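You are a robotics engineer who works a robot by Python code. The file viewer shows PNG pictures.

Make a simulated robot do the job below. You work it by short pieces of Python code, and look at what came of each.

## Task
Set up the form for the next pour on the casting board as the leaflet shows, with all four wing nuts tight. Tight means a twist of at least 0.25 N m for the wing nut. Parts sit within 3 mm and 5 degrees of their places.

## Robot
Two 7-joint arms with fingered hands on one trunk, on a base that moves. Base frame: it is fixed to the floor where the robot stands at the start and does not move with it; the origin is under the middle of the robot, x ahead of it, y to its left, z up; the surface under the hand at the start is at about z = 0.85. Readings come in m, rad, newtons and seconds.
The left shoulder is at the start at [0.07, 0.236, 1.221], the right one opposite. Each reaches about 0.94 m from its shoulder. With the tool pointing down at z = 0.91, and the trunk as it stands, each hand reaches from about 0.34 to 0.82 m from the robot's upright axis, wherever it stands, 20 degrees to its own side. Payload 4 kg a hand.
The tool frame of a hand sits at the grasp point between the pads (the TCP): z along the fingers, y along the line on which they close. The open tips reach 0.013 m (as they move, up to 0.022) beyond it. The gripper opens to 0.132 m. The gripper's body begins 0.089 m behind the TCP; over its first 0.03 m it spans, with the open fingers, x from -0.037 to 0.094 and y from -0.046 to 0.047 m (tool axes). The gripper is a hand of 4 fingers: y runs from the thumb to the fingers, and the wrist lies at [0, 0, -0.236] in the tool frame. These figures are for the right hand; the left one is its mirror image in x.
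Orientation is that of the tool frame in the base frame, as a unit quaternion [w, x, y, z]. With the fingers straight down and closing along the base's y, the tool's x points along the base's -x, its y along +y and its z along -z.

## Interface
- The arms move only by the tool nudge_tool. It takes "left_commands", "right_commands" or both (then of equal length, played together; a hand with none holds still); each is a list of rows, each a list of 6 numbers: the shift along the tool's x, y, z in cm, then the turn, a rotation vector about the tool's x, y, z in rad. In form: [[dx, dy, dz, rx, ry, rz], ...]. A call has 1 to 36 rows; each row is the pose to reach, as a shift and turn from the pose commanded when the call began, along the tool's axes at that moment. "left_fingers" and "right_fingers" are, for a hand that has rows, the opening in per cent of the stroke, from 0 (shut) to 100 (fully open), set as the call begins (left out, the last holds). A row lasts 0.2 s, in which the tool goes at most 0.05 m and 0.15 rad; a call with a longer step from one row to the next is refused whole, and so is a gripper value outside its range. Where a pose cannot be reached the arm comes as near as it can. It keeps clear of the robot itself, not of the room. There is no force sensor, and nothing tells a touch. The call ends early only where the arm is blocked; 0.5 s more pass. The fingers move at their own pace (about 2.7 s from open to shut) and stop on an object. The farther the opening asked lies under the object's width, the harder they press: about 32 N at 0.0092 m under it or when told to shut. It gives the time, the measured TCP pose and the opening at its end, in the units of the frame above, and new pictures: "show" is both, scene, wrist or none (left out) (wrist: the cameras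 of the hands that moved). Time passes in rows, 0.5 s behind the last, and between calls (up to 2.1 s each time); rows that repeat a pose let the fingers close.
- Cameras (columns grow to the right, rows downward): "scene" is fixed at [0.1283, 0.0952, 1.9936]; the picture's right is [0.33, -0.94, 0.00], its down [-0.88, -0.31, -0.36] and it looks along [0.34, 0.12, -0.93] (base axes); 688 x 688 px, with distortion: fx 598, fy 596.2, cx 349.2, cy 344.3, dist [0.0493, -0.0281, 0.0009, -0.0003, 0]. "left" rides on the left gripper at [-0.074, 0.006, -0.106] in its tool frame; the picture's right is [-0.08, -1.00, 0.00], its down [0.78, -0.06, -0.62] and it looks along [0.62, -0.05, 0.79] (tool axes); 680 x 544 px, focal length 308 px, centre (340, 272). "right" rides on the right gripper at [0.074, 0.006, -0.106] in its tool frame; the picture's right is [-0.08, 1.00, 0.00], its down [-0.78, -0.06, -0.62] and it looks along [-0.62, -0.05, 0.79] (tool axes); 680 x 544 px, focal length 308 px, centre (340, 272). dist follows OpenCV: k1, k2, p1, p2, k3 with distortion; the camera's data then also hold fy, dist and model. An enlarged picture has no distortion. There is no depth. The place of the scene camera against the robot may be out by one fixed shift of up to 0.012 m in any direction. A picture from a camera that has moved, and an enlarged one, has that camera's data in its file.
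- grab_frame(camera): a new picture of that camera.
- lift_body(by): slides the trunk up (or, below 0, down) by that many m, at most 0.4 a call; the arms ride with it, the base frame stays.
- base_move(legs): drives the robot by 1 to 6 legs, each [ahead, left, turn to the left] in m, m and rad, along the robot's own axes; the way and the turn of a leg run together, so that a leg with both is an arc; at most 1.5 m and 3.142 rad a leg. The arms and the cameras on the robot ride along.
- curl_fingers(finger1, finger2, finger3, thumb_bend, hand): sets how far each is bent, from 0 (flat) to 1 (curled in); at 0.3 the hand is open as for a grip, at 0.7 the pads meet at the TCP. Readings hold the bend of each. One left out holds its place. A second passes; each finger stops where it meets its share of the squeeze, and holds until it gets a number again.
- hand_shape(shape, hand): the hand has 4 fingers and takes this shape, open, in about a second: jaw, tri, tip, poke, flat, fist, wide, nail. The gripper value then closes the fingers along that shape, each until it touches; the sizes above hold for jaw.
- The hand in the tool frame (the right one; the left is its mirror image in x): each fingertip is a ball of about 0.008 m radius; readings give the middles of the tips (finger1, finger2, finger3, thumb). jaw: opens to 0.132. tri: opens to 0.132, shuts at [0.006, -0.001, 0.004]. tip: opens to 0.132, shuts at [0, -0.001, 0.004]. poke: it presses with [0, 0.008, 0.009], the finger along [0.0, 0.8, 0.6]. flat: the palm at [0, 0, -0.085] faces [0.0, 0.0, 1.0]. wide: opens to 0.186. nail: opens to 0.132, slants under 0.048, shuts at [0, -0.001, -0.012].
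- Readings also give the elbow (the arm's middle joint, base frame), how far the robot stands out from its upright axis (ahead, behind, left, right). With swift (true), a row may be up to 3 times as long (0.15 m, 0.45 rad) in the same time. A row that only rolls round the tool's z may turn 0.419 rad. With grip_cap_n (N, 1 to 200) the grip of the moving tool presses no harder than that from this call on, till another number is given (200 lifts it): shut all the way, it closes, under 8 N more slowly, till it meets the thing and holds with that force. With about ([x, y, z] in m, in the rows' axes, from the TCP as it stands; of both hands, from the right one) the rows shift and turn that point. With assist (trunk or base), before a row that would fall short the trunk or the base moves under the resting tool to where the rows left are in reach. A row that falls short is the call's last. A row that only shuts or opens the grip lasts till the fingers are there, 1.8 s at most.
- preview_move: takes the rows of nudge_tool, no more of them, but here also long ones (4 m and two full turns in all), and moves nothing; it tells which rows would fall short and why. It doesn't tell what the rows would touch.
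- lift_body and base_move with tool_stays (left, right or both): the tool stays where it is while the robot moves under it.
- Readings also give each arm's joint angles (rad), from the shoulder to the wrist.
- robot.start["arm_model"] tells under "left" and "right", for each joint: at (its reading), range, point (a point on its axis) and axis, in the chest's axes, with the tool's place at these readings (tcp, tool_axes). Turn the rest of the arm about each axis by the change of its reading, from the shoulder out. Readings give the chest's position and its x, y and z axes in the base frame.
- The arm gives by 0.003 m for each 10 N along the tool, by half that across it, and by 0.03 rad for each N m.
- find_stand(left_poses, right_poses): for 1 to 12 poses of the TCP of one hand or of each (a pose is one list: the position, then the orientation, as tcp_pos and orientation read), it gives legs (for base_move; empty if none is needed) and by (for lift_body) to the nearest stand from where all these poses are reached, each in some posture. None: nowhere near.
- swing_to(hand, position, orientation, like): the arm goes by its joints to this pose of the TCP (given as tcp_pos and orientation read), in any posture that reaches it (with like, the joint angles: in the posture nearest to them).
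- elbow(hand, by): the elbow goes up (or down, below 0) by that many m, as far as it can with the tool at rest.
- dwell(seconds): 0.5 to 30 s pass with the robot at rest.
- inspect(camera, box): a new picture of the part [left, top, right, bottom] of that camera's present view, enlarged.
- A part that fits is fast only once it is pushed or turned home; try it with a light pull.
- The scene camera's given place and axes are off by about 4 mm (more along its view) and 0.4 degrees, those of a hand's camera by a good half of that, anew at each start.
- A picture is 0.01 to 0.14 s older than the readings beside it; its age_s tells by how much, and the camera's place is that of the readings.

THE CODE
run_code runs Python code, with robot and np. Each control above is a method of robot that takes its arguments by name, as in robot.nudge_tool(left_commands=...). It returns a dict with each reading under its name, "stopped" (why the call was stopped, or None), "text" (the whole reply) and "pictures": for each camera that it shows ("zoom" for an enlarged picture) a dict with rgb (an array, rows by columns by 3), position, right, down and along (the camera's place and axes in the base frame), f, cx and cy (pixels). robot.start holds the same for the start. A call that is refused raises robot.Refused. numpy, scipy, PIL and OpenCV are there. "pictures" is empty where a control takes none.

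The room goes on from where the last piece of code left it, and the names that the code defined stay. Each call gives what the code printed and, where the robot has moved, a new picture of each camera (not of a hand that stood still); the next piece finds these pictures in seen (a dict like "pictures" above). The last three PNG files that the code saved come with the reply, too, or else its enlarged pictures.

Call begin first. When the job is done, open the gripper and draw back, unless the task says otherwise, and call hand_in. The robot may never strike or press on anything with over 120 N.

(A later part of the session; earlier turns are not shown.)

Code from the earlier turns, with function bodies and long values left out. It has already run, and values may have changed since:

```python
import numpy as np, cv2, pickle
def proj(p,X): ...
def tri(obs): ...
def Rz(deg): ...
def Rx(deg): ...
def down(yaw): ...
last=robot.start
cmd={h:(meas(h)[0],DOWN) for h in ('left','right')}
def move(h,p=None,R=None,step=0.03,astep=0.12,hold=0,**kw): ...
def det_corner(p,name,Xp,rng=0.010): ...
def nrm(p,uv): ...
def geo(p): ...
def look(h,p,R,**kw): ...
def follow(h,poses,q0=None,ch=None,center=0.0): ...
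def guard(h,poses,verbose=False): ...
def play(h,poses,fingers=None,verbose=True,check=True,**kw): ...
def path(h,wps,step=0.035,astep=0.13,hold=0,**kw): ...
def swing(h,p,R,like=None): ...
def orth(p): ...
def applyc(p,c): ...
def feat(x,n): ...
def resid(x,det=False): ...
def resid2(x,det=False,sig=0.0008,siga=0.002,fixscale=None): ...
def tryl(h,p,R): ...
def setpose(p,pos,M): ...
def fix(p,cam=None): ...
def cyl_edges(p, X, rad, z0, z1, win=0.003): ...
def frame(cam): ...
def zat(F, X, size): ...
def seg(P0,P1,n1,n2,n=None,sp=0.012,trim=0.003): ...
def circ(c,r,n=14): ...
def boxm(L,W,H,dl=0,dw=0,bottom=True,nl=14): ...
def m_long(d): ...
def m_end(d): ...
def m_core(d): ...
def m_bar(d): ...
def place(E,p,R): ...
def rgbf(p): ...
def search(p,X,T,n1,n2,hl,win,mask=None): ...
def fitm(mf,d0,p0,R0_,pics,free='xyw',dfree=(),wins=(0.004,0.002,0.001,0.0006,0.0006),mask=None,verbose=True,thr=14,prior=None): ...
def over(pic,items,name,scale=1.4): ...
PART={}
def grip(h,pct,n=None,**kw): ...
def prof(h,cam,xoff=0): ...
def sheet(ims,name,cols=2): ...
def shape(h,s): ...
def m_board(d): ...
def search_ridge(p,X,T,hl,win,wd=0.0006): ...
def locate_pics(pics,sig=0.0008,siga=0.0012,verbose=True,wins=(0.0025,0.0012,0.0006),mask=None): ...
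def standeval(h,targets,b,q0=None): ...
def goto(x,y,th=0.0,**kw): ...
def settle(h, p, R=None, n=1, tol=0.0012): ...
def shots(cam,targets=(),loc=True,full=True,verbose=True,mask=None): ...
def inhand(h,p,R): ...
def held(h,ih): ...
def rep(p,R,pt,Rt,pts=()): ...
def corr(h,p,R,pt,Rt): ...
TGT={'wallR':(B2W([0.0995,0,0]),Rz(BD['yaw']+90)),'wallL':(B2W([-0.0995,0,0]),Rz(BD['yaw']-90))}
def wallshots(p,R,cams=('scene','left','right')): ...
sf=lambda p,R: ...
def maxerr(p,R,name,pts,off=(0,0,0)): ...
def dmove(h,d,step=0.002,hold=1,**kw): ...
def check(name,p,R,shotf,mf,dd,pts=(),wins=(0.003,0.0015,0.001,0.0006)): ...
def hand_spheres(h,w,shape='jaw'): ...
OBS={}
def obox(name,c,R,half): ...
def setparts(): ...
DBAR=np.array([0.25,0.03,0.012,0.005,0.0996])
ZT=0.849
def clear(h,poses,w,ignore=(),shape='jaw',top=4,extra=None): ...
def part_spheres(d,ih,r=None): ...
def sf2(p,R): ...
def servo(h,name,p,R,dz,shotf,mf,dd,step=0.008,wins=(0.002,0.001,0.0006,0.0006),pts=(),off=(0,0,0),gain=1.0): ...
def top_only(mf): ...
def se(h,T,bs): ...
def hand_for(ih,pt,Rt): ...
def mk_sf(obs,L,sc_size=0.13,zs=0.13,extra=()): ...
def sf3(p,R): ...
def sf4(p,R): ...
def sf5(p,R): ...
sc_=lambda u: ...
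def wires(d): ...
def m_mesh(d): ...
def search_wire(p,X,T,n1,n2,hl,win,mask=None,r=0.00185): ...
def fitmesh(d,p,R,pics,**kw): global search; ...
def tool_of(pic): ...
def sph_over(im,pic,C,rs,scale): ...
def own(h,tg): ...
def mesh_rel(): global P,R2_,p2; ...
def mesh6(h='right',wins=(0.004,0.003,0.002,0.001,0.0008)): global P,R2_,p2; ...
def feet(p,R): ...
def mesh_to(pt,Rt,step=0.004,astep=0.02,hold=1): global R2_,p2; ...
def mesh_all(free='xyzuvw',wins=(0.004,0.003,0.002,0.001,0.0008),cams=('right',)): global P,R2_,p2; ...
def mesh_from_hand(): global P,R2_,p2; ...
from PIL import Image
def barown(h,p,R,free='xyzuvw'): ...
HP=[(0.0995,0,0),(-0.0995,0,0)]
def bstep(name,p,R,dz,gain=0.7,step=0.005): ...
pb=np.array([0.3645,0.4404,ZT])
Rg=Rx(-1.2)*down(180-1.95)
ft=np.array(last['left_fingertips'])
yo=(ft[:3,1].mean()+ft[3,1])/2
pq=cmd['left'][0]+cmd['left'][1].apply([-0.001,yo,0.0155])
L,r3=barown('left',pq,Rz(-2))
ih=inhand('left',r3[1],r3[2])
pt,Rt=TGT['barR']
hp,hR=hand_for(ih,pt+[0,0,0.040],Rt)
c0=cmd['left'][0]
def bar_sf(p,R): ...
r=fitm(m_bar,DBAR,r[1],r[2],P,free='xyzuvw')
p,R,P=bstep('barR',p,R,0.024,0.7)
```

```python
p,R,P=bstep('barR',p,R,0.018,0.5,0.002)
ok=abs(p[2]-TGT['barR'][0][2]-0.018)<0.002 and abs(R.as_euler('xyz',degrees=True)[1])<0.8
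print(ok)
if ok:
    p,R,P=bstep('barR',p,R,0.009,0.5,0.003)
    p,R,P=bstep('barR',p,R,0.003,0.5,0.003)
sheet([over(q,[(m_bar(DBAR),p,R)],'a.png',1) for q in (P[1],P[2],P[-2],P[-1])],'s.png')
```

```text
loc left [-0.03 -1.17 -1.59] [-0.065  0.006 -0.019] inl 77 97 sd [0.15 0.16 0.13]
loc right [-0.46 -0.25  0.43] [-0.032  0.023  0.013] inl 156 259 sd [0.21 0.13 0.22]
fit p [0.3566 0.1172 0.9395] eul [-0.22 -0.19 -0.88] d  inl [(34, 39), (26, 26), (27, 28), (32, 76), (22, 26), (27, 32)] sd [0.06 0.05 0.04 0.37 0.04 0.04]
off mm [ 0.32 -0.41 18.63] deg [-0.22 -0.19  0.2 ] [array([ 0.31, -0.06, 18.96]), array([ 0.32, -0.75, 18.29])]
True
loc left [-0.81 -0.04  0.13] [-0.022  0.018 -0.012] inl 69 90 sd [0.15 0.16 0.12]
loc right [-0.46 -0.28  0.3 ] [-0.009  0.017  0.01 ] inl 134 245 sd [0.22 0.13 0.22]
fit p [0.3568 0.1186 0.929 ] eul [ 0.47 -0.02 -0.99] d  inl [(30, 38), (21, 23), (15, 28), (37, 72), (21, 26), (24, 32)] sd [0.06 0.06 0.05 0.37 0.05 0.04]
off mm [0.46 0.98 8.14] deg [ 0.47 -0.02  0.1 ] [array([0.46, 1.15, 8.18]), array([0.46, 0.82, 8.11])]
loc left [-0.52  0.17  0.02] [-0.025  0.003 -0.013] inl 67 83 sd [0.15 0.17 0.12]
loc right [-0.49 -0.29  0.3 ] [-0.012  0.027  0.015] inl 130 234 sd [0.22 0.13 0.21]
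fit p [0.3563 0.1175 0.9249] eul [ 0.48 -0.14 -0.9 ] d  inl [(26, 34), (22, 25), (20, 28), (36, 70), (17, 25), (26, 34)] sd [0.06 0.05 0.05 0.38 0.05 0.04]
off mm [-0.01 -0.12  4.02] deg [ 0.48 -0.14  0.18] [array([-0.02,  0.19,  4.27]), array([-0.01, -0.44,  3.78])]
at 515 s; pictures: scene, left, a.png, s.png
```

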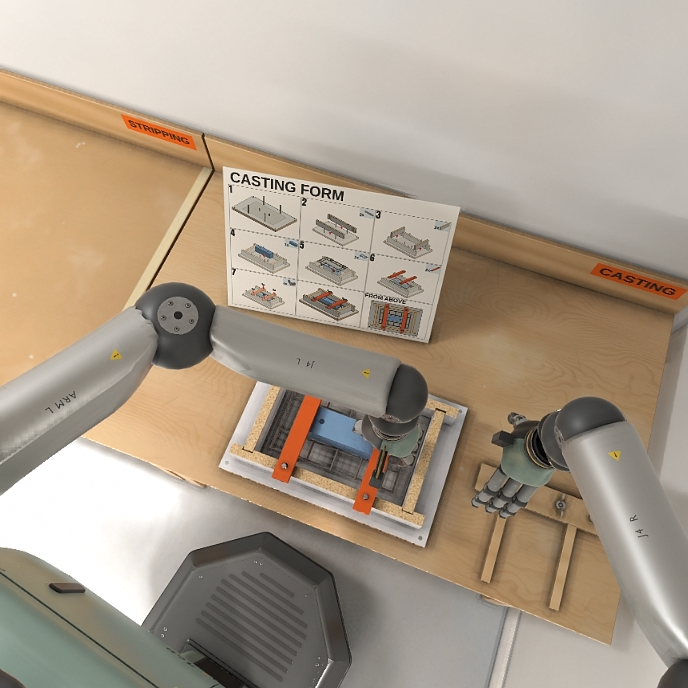

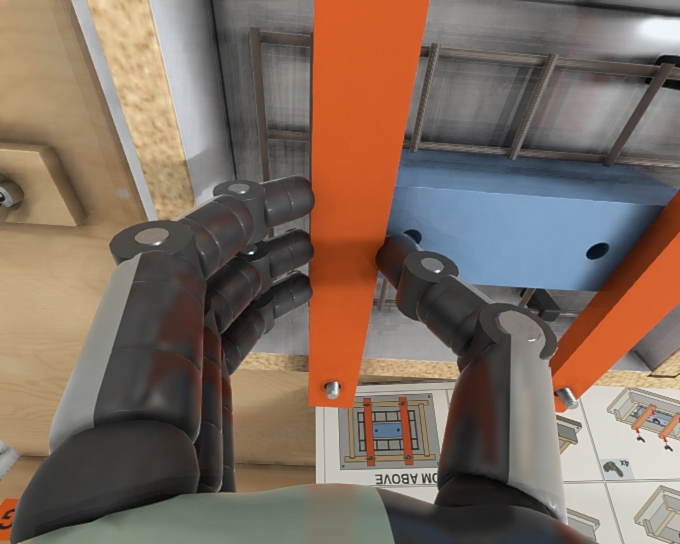

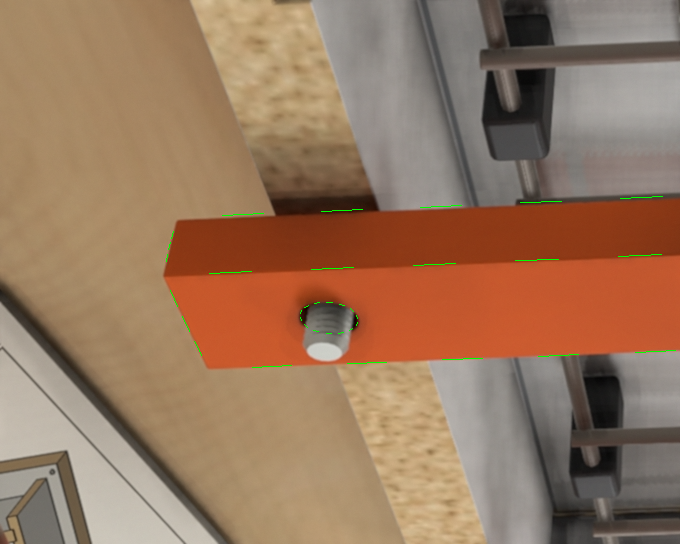

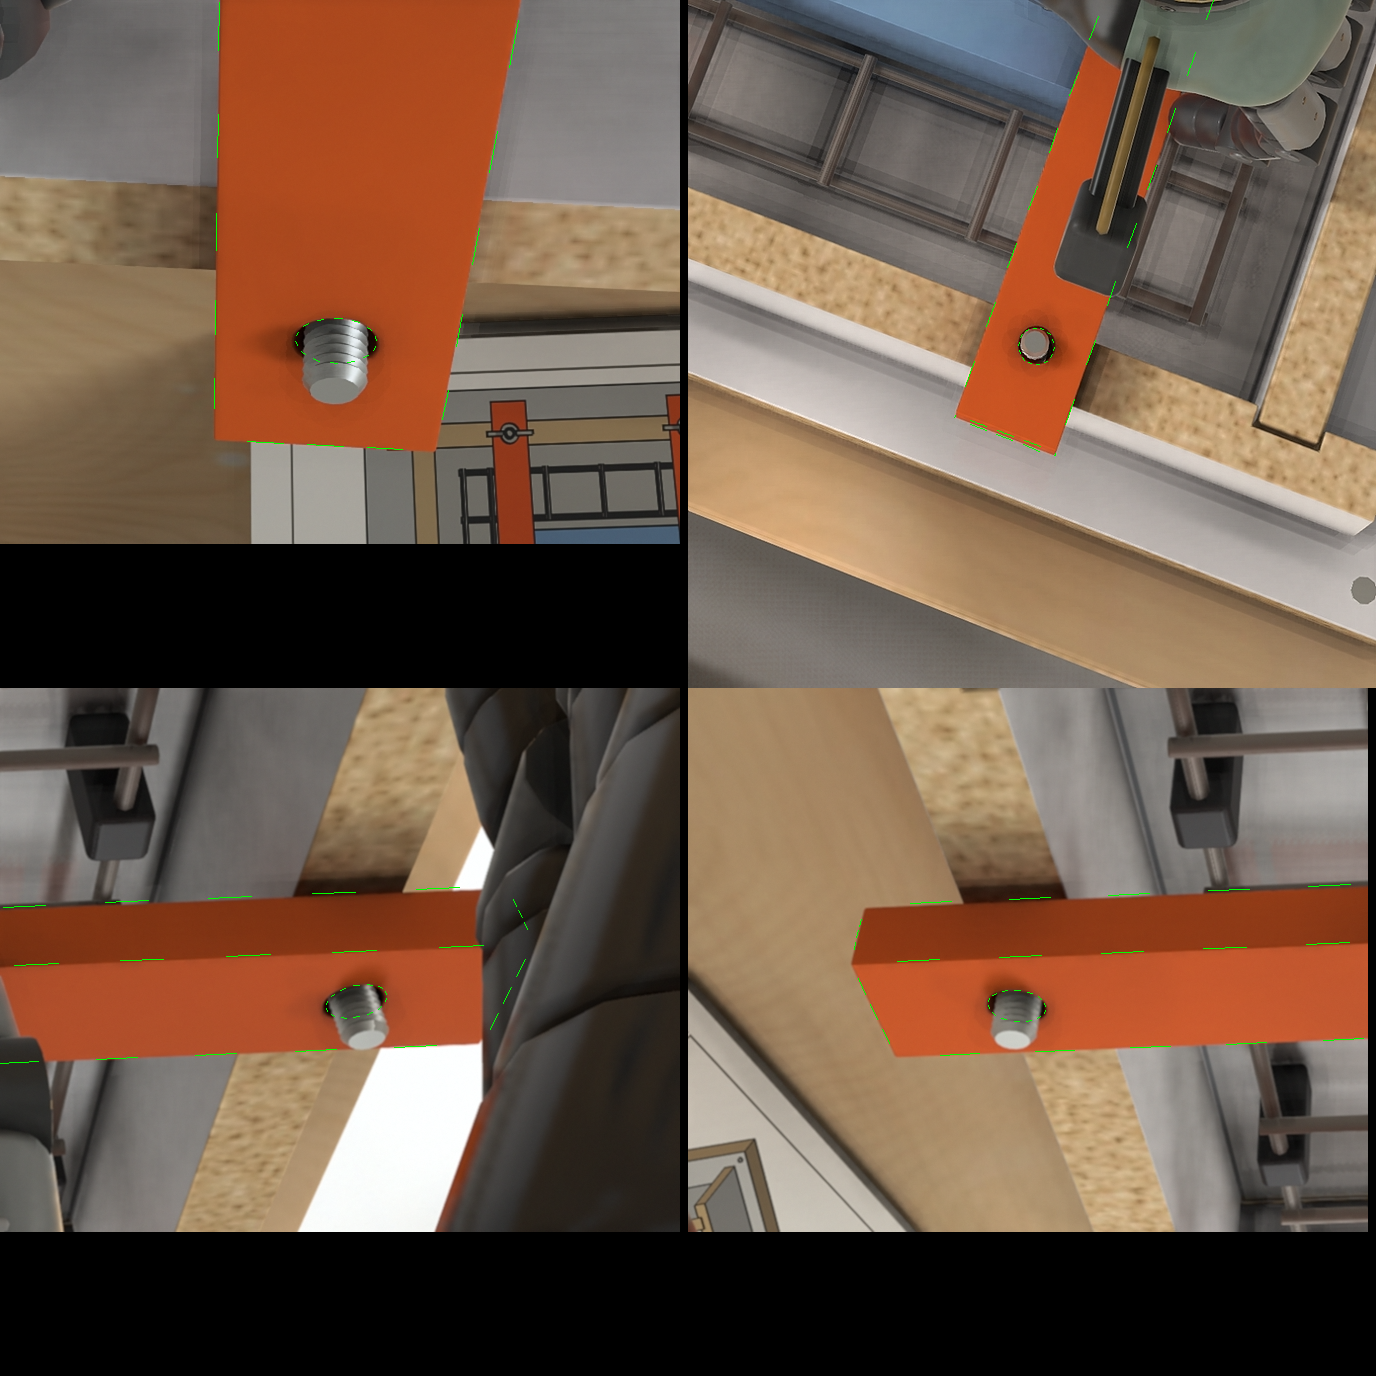

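```python
p,R,P=bstep('barR',p,R,-0.0003,0.5,0.002)
grip('left',35,5)
dmove('left',[0,0,0.08],step=0.012,hold=1)
P=bar_sf(*TGT['barR'])
r=fitm(m_bar,DBAR,*TGT['barR'],P,free='xyzuvw'); rep(r[1],r[2],*TGT['barR'],HP)
PART.pop('bar1'); OBS.pop('bar1'); PART['barR']=(DBAR,r[1],r[2])
for n in ('barL','barR'): obox(n,PART[n][1]+[0,0,0.006],PART[n][2],np.array([0.125,0.015,0.006]))
print(OBS['barL'],OBS['core'],OBS['rack'])
sheet([over(q,[(m_bar(DBAR),r[1],r[2])],'a.png',1) for q in (P[1],P[2],P[-2],P[-1])],'s.png')
```

```text
loc left [ 0.45  0.28 -0.85] [ 0.007  0.025 -0.028] inl 67 84 sd [0.15 0.17 0.12]
loc right [-0.41 -0.32  0.38] [-0.01   0.026  0.017] inl 140 260 sd [0.21 0.11 0.21]
fit p [0.3561 0.1178 0.9216] eul [-0.52  0.02 -0.97] d  inl [(28, 36), (23, 24), (20, 27), (36, 70), (17, 24), (26, 32)] sd [0.06 0.05 0.05 0.35 0.05 0.04]
off mm [-0.17  0.11  0.65] deg [-0.52  0.02  0.11] [array([-0.17,  0.3 ,  0.61]), array([-0.17, -0.08,  0.69])]
left at [0.3547 0.1126 0.939 ] err mm [-1.6 -0.7  1.2] deg [ 0.23  0.15 -0.2 ] w 0.0452
left at [0.3554 0.1136 1.0177] err mm [-0.9  0.3 -0.1] deg [ 0.35  0.26 -0.31] w 0.045
loc left [ 0.49  0.73 -0.86] [-0.008  0.005 -0.005] inl 100 135 sd [0.18 0.19 0.17]
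loc right [-0.42 -0.27  0.32] [-0.016  0.031  0.016] inl 148 275 sd [0.2  0.12 0.2 ]
fit p [0.3561 0.117  0.9216] eul [-0.66  0.   -0.99] d  inl [(28, 39), (21, 23), (23, 33), (41, 75), (18, 26), (26, 32)] sd [0.06 0.05 0.05 0.32 0.06 0.05]
off mm [-0.24 -0.63  0.7 ] deg [-0.66  0.    0.09] [array([-0.24, -0.48,  0.7 ]), array([-0.24, -0.79,  0.71])]
(array([0.36  , 0.2671, 0.9275]), Rotation.from_matrix(array([[ 0.9998,  0.0179,  0.0007],
                            [-0.0179,  0.9998,  0.0084],
                            [-0.0006, -0.0085,  1.    ]])), array([0.125, 0.015, 0.006])) (array([0.3575, 0.1927, 0.8938]), Rotation.from_matrix(array([[-0.02  ,  0.9998,  0.    ],
                            [-0.9998, -0.02  , -0.    ],
                            [-0.    ,  0.    ,  1.    ]])), array([0.0848, 0.0249, 0.0269])) (array([ 0.368, -0.187,  0.87 ]), Rotation.from_matrix(array([[ 0.9998,  0.0175,  0.    ],
                            [-0.0175,  0.9998, -0.    ],
                            [-0.    ,  0.    ,  1.    ]])), array([0.03 , 0.125, 0.025]))
at 520 s; pictures: scene, left, a.png, s.png
```

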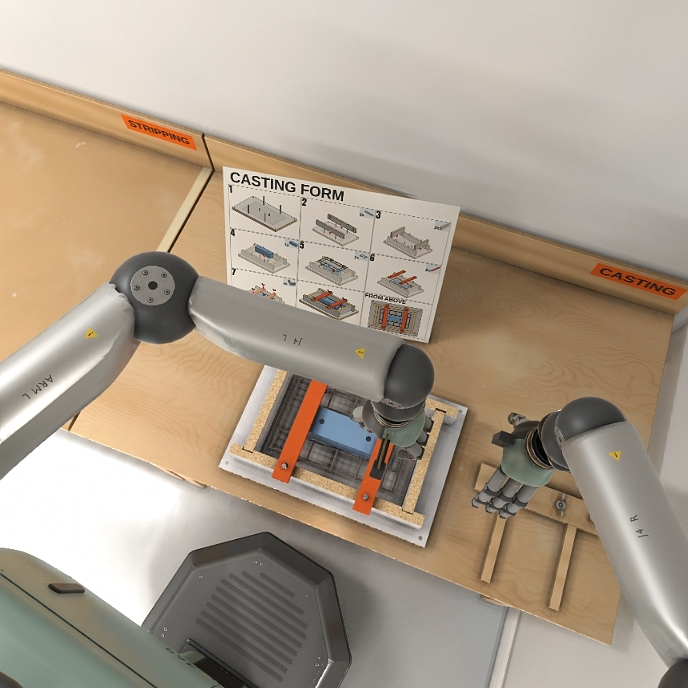

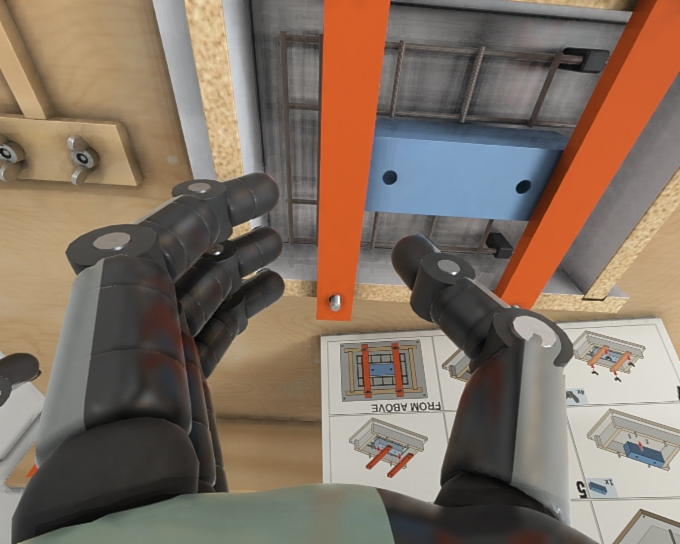

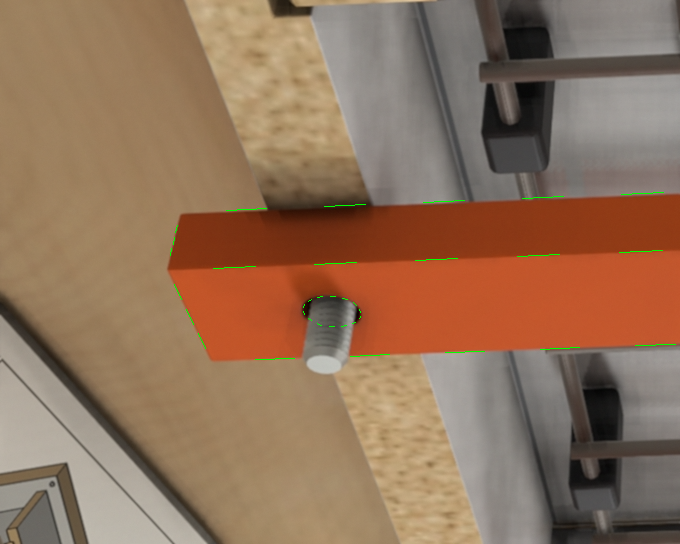

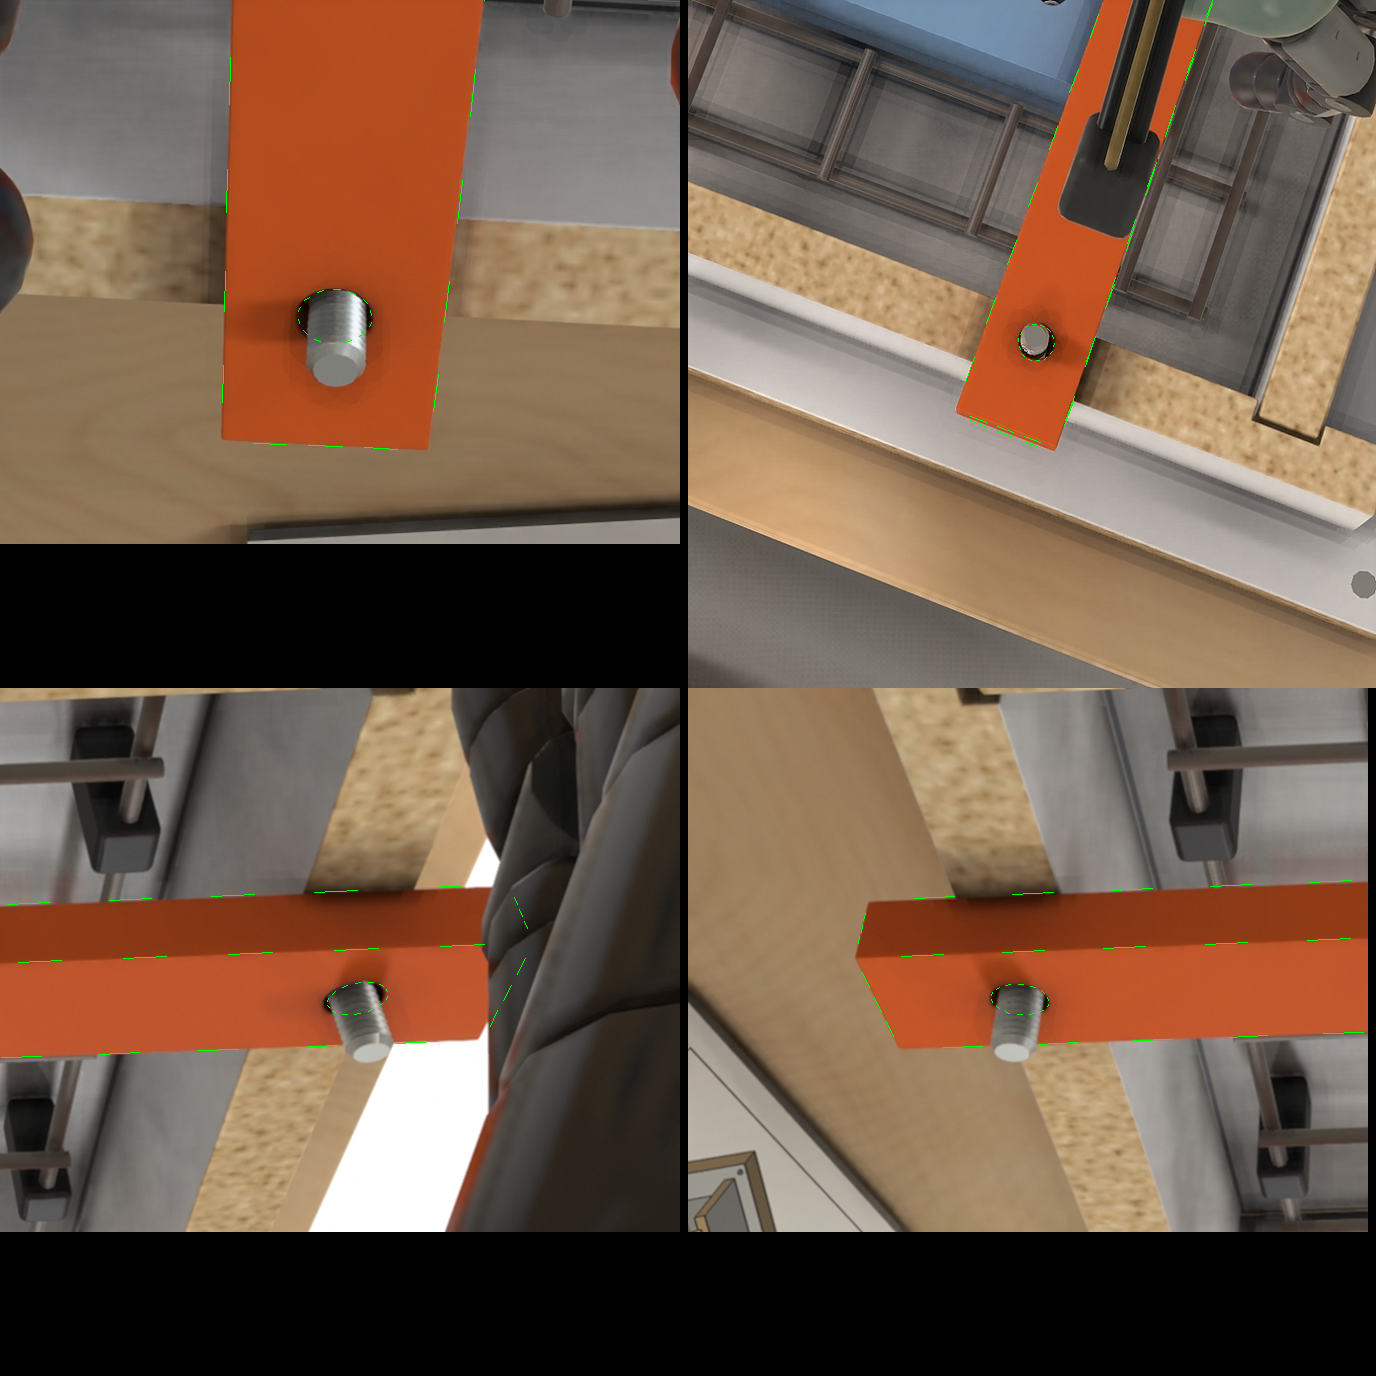

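```python
N0=np.array([0.367,-0.095,0.875])
A=shots('right',[(N0,0.06)]); B=shots('left',[(N0,0.06)]); 
S=shots('scene',[(N0+[0,-0.06,0],0.06),(N0+[0,-0.12,0],0.06)],full=False)
sheet([Image.fromarray(q['rgb']) for q in (A[1],B[1],S[0],S[1])],'s.png')
for q in (A[1],B[1]): print(q['position'],q['f'],q['cx'],q['cy'])
```

```text
loc right [-0.46 -0.33  0.25] [-0.005  0.027  0.011] inl 108 221 sd [0.31 0.19 0.27]
loc left [ 0.45  0.76 -0.91] [-0.016 -0.018 -0.006] inl 96 128 sd [0.18 0.19 0.15]
[ 0.3669 -0.1606  1.1148] 1858.8 309.8 1378.1
[0.2828 0.1129 1.1192] 1858.8 1953.9 985.2
at 520 s; pictures: s.png
```

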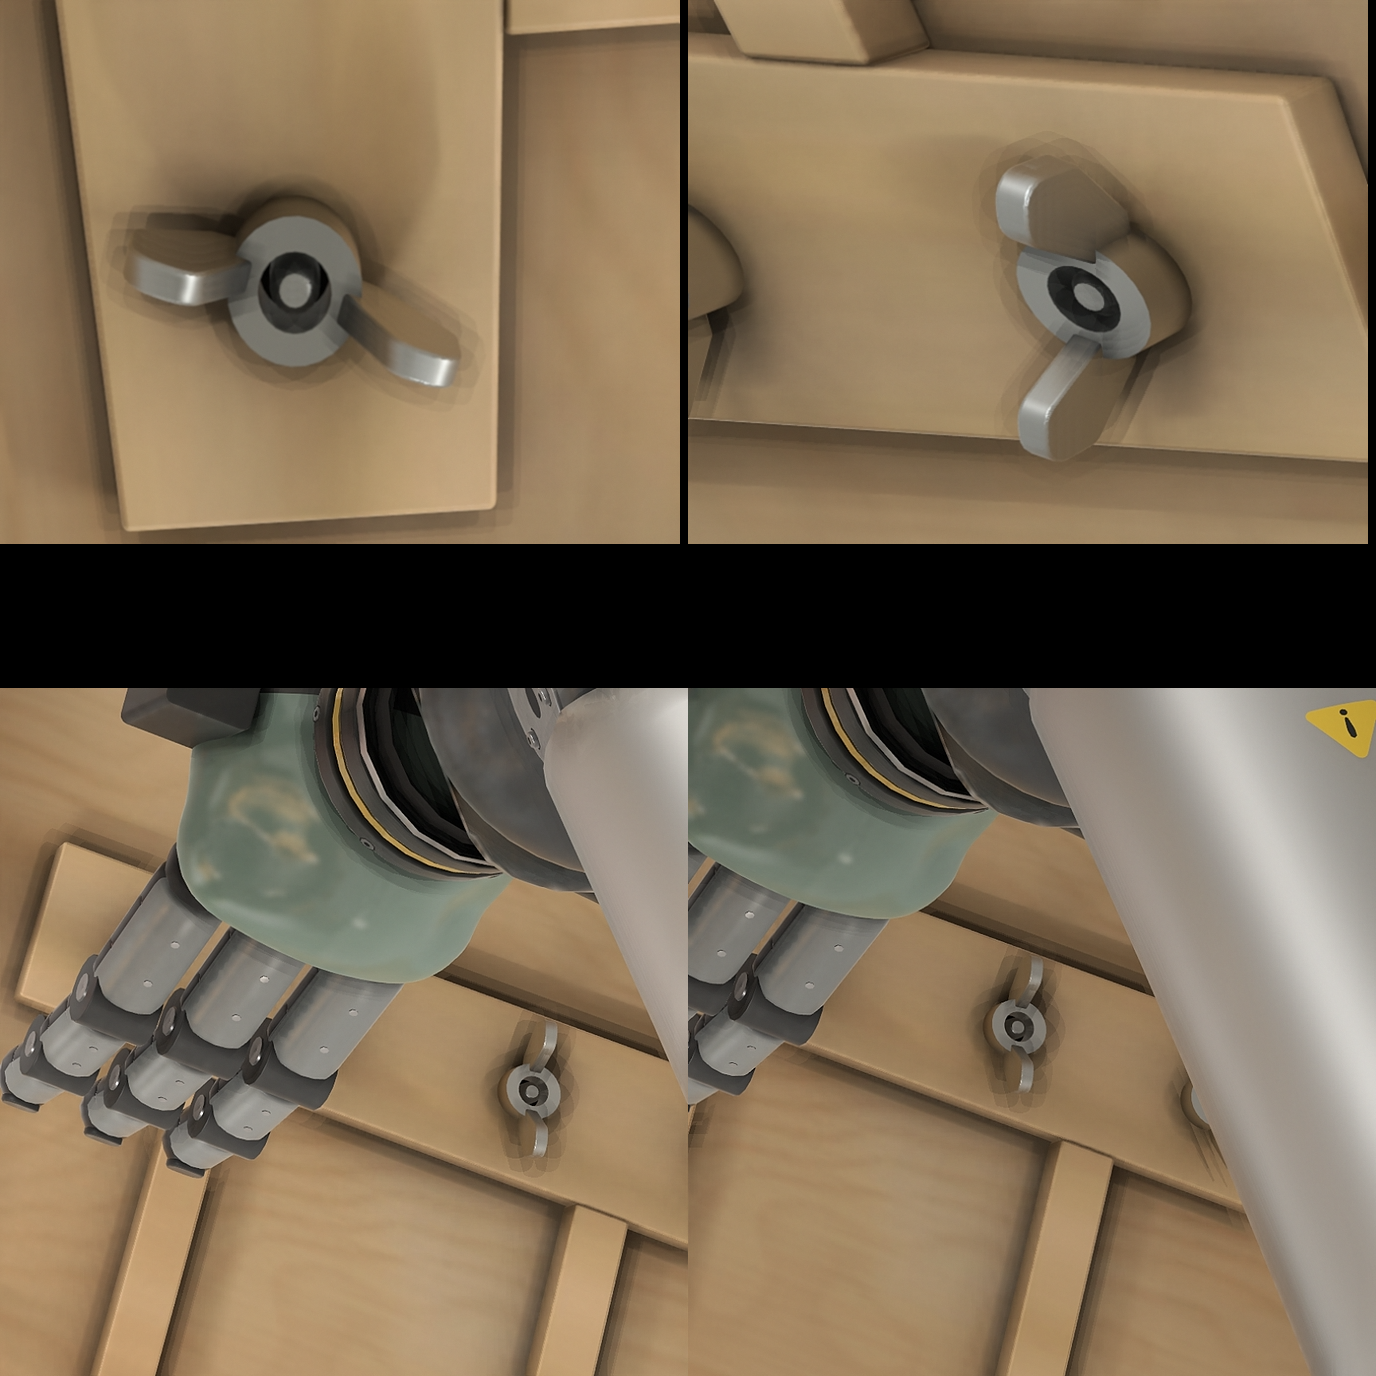

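```python
move('left',[0.36,0.22,1.05],down(180),fingers=100,grip_cap_n=200)
move('right',[0.372,-0.15,0.945],Rx(10)*down(90),hold=2)
print(last['right_elbow'],last['right_joint angles'])
NP=[np.array([0.372,-0.1-0.06*i,0.872]) for i in range(4)]
C=shots('right',[(NP[0],0.05),(NP[1],0.05),(NP[2],0.05)])
S=shots('scene',[(NP[0],0.05)],full=False)
sheet([Image.fromarray(q['rgb']) for q in (C[1],C[2],C[0],S[0])],'s.png')
```

```text
left at [0.3596 0.2209 1.051 ] err mm [-0.4  0.9  1. ] deg [-0.34  0.   -0.23] w 0.1017
right at [ 0.3724 -0.1518  0.9429] err mm [ 0.4 -1.8 -2.1] deg [-0.02  0.09 -0.07] w 0.1319
[0.1163, -0.2032, 1.3998] [1.628, 0.78, -2.215, 1.3, -0.927, 0.354, -1.192]
loc right [ 0.23 -0.93  0.75] [ 0.038  0.014 -0.004] inl 68 188 sd [0.35 0.26 0.34]
at 523 s; pictures: scene, right, left, s.png
```

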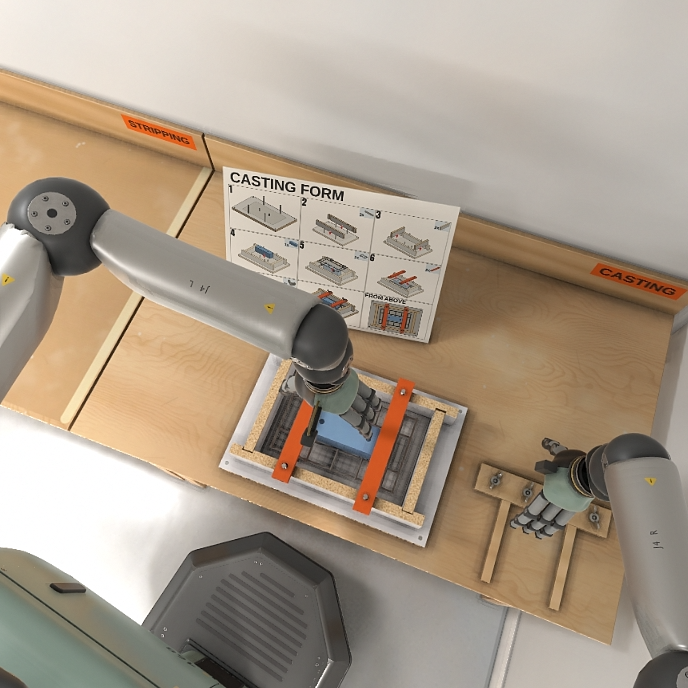

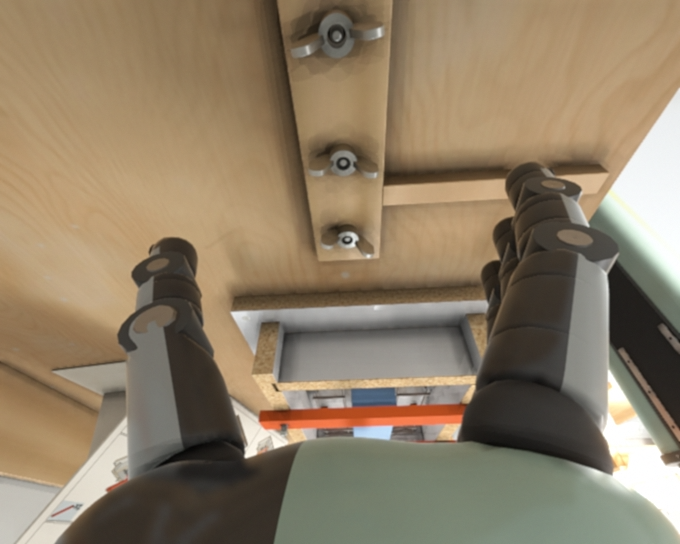

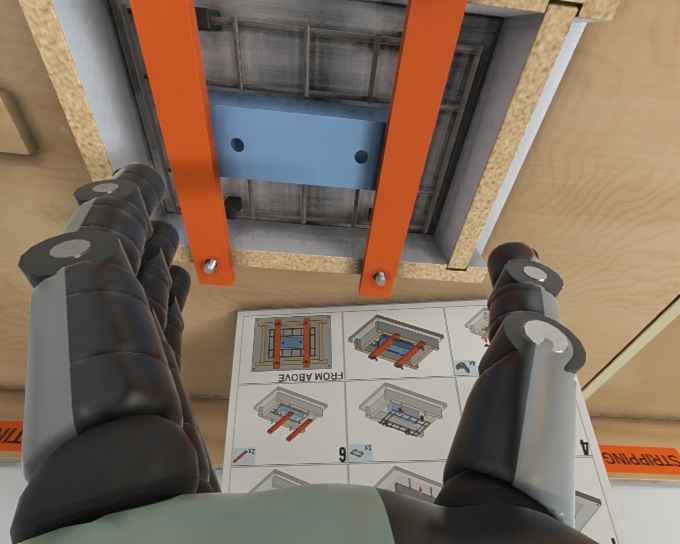

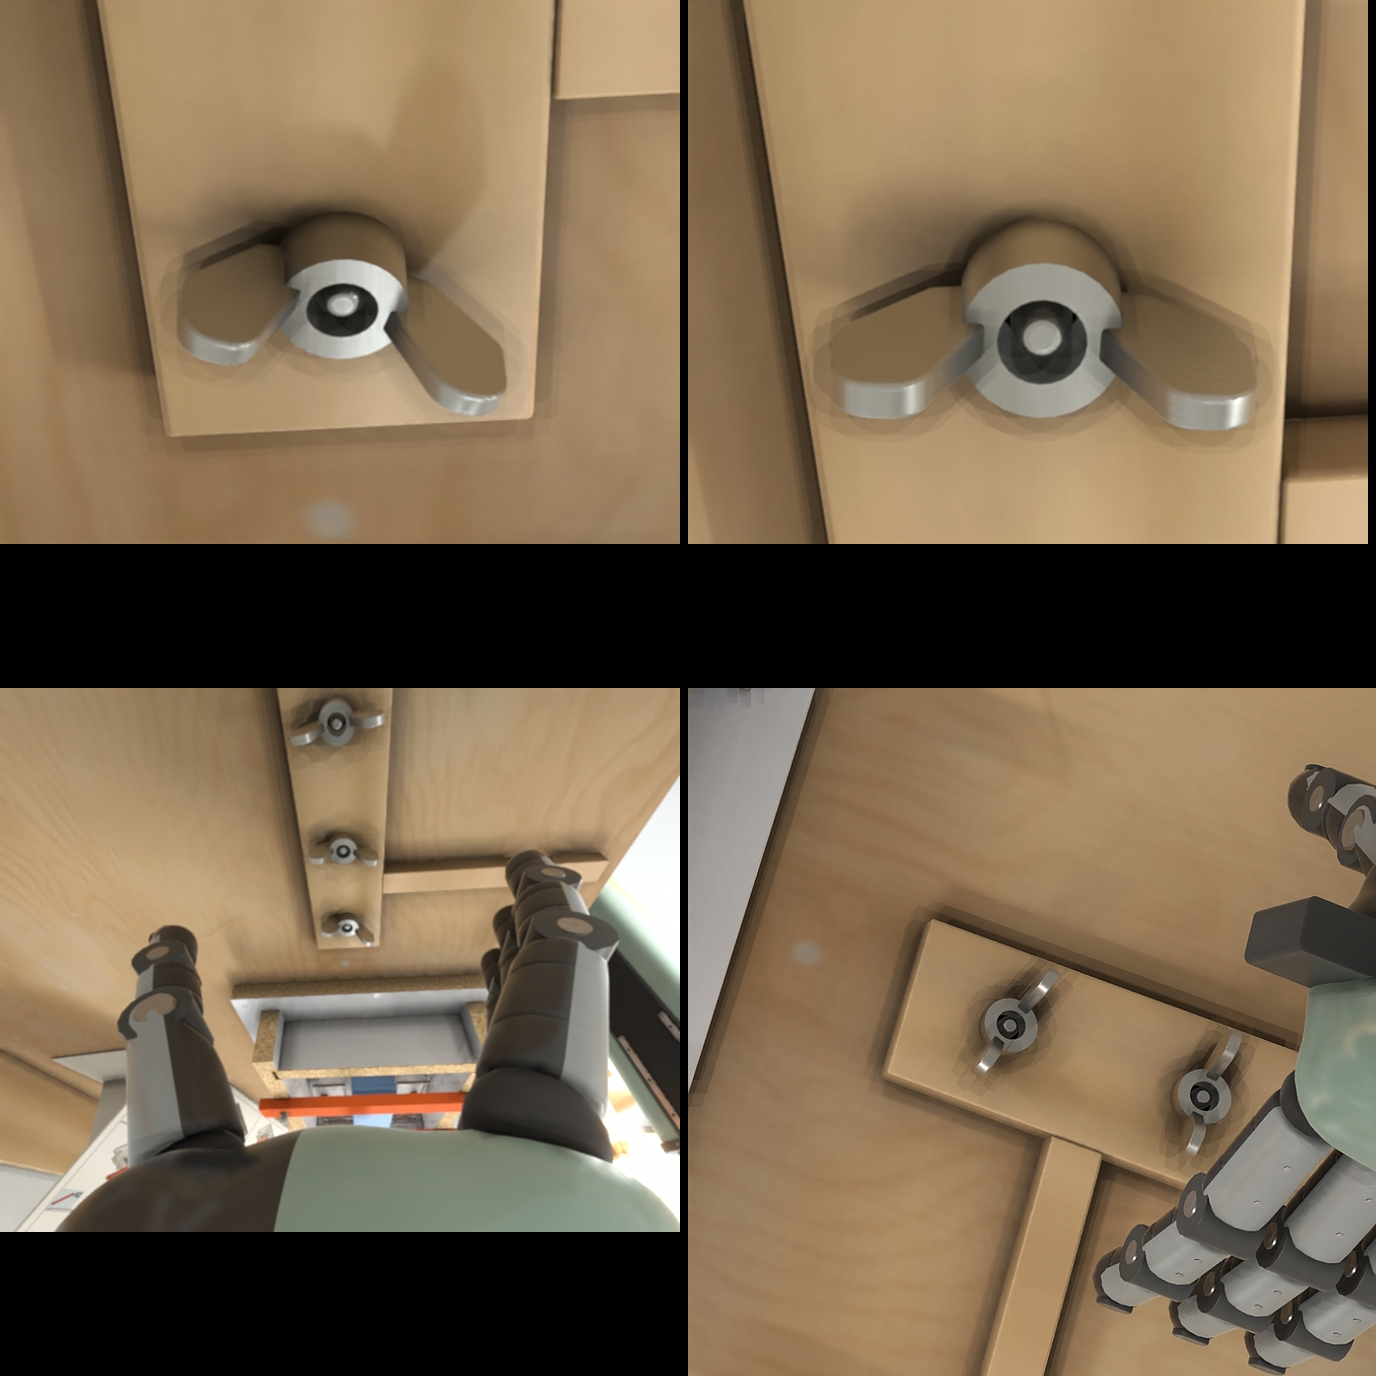

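```python
obs=[(A[1],(294,291)),(B[1],(395.5,298)),(C[1],(342,309)),(S[0],(323,337))]
res=tri(obs); print(res)
X=res[0] if isinstance(res,tuple) else res
print('hub top above table',X[2]-ZT)
for q,uv in obs: print(proj(q,X),uv)
pg=tri([(A[1],(297,291)),(B[1],(401,296)),(C[1],(342,304)),(S[0],(322,338))]); print('peg',pg)
# rack corner top
for o in ([(A[1],(125,528)),(C[1],(169,435)),(S[0],(243,232))],[(A[1],(494,506)),(C[1],(532,416)),(B[1],(597,98)),(S[0],(200,385))]): print('rack',tri(o))
# rectified views
def rect(q,c,e1,e2,h1,h2,res=0.00005):
    u=np.arange(-h1,h1,res); v=np.arange(h2,-h2,-res)
    U,V=np.meshgrid(u,v); Pp=c+U[...,None]*e1+V[...,None]*e2
    uv=proj(q,Pp.reshape(-1,3)).reshape(U.shape+(2,)).astype(np.float32)
    import cv2
    return Image.fromarray(cv2.remap(q['rgb'],uv[...,0],uv[...,1],cv2.INTER_LINEAR))
from PIL import ImageDraw
def grid(im,h1,h2,res=0.00005,st=0.005):
    d=ImageDraw.Draw(im)
    for x in np.arange(-round(h1/st),round(h1/st)+1)*st:
        px=(x+h1)/res; d.line([(px,0),(px,im.size[1])],fill=(0,255,0) if abs(x)>1e-9 else (255,0,0))
    for y in np.arange(-round(h2/st),round(h2/st)+1)*st:
        py=(h2-y)/res; d.line([(0,py),(im.size[0],py)],fill=(0,255,0) if abs(y)>1e-9 else (255,0,0))
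    return im
ims=[grid(rect(q,X,np.array([1,0,0]),np.array([0,1,0]),0.025,0.02,0.000075),0.025,0.02,0.000075) for q in (A[1],B[1],C[1],S[0])]
sheet(ims,'s.png')
```

```text
(array([ 0.3723, -0.0926,  0.8693]), array([0.0002, 0.0003, 0.0003, 0.0001]))
hub top above table 0.020291445281200415
[[294.9628 292.0119]] (294, 291)
[[397.1953 300.6318]] (395.5, 298)
[[344.4014 307.6423]] (342, 309)
[[323.4141 336.8644]] (323, 337)
peg (array([ 0.3722, -0.0924,  0.8684]), array([0.0001, 0.0002, 0.0004, 0.0001]))
rack (array([ 0.3975, -0.0631,  0.8595]), array([0.0003, 0.0003, 0.0003]))
rack (array([ 0.3482, -0.0624,  0.8596]), array([0.0001, 0.0004, 0.0002, 0.0003]))
at 523 s; pictures: s.png
```

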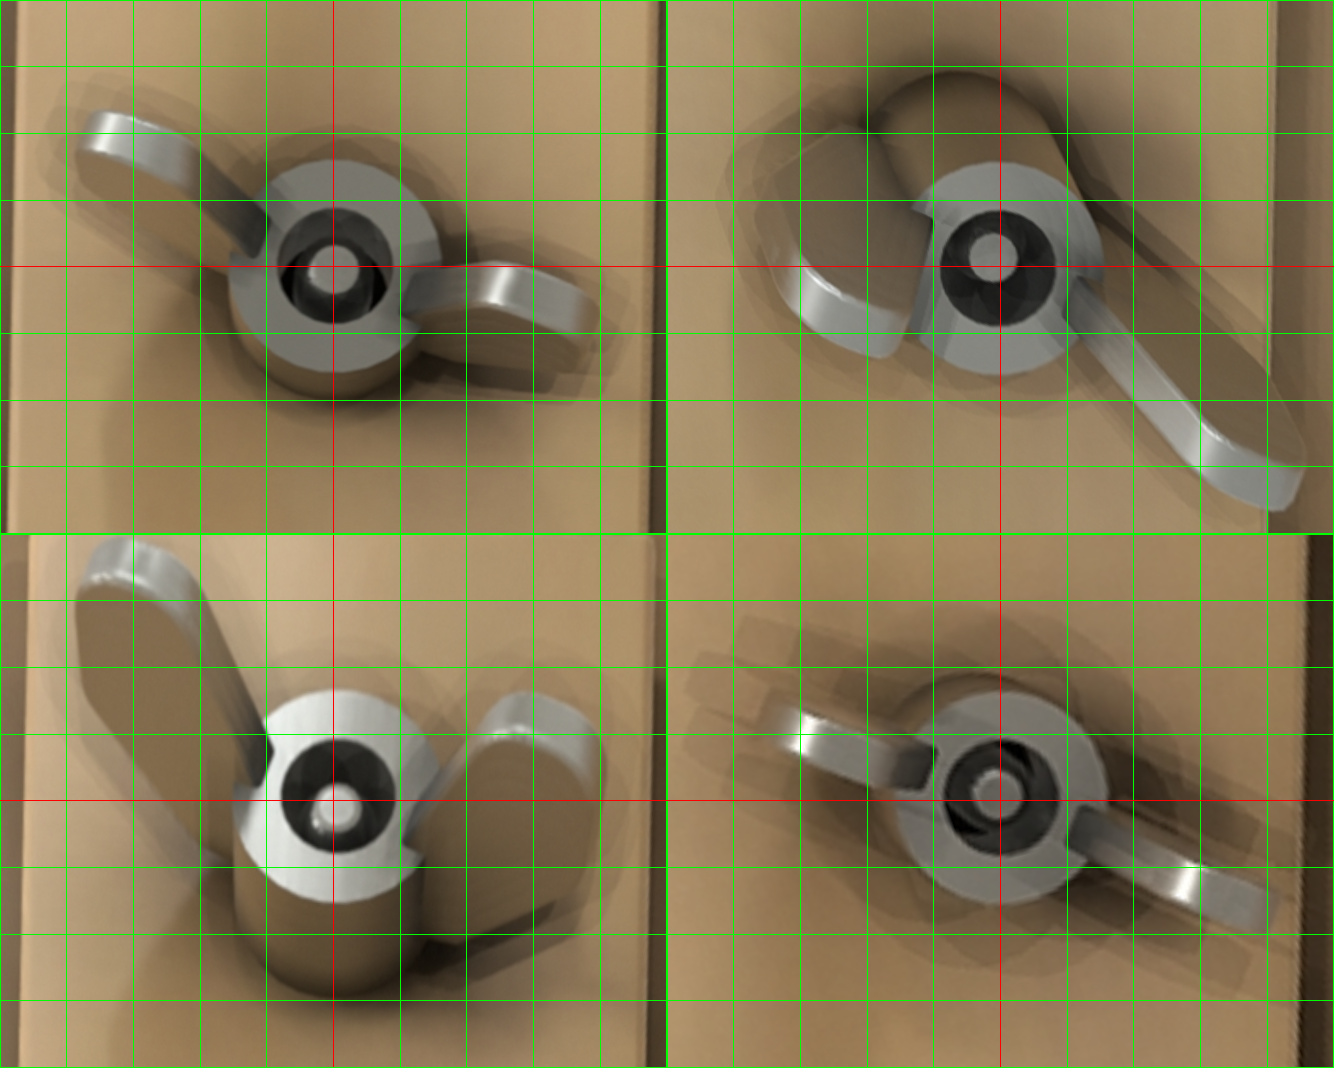

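```python
yw=-22.0
ex=Rz(yw).apply([1,0,0]); ey=Rz(yw).apply([0,1,0]); ez=np.array([0,0,1.])
Xb=X-[0,0,0.010]
ims=[grid(rect(C[1],Xb-0.0016*ey+[0.0002,0.0002,0.01],ex,ez,0.025,0.015,0.00004),0.025,0.015,0.00004),grid(rect(B[1],Xb+0.0016*ey+[-0.0002,-0.0001,0.01],ex,ez,0.025,0.015,0.00004),0.025,0.015,0.00004)]
sheet(ims,'s.png',cols=1)
```

```text
at 523 s; pictures: s.png
```

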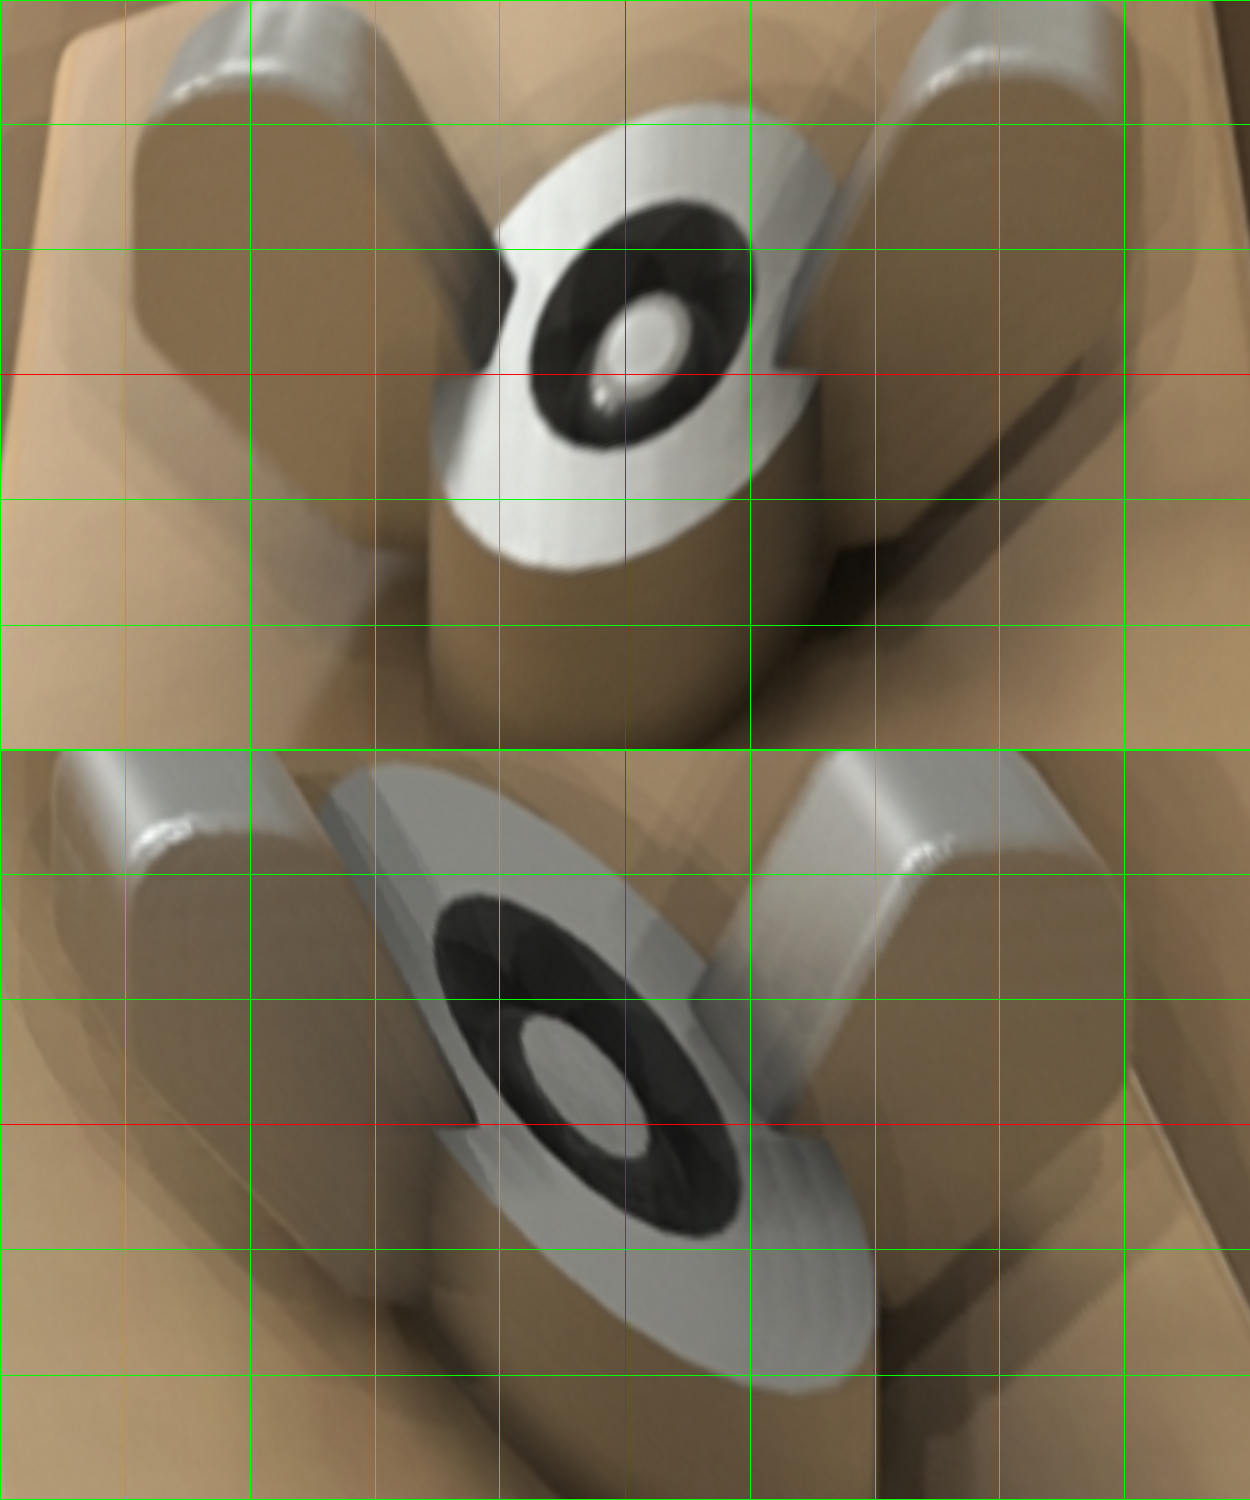

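```python
import cv2
from scipy.ndimage import map_coordinates, gaussian_filter
from matplotlib.path import Path as _P
```

```text
Traceback (most recent call last):
  File "code118", line 3, in <module>
    from matplotlib.path import Path as _P
ModuleNotFoundError: No module named 'matplotlib'
at 523 s; pictures: none, as the robot has not moved
```

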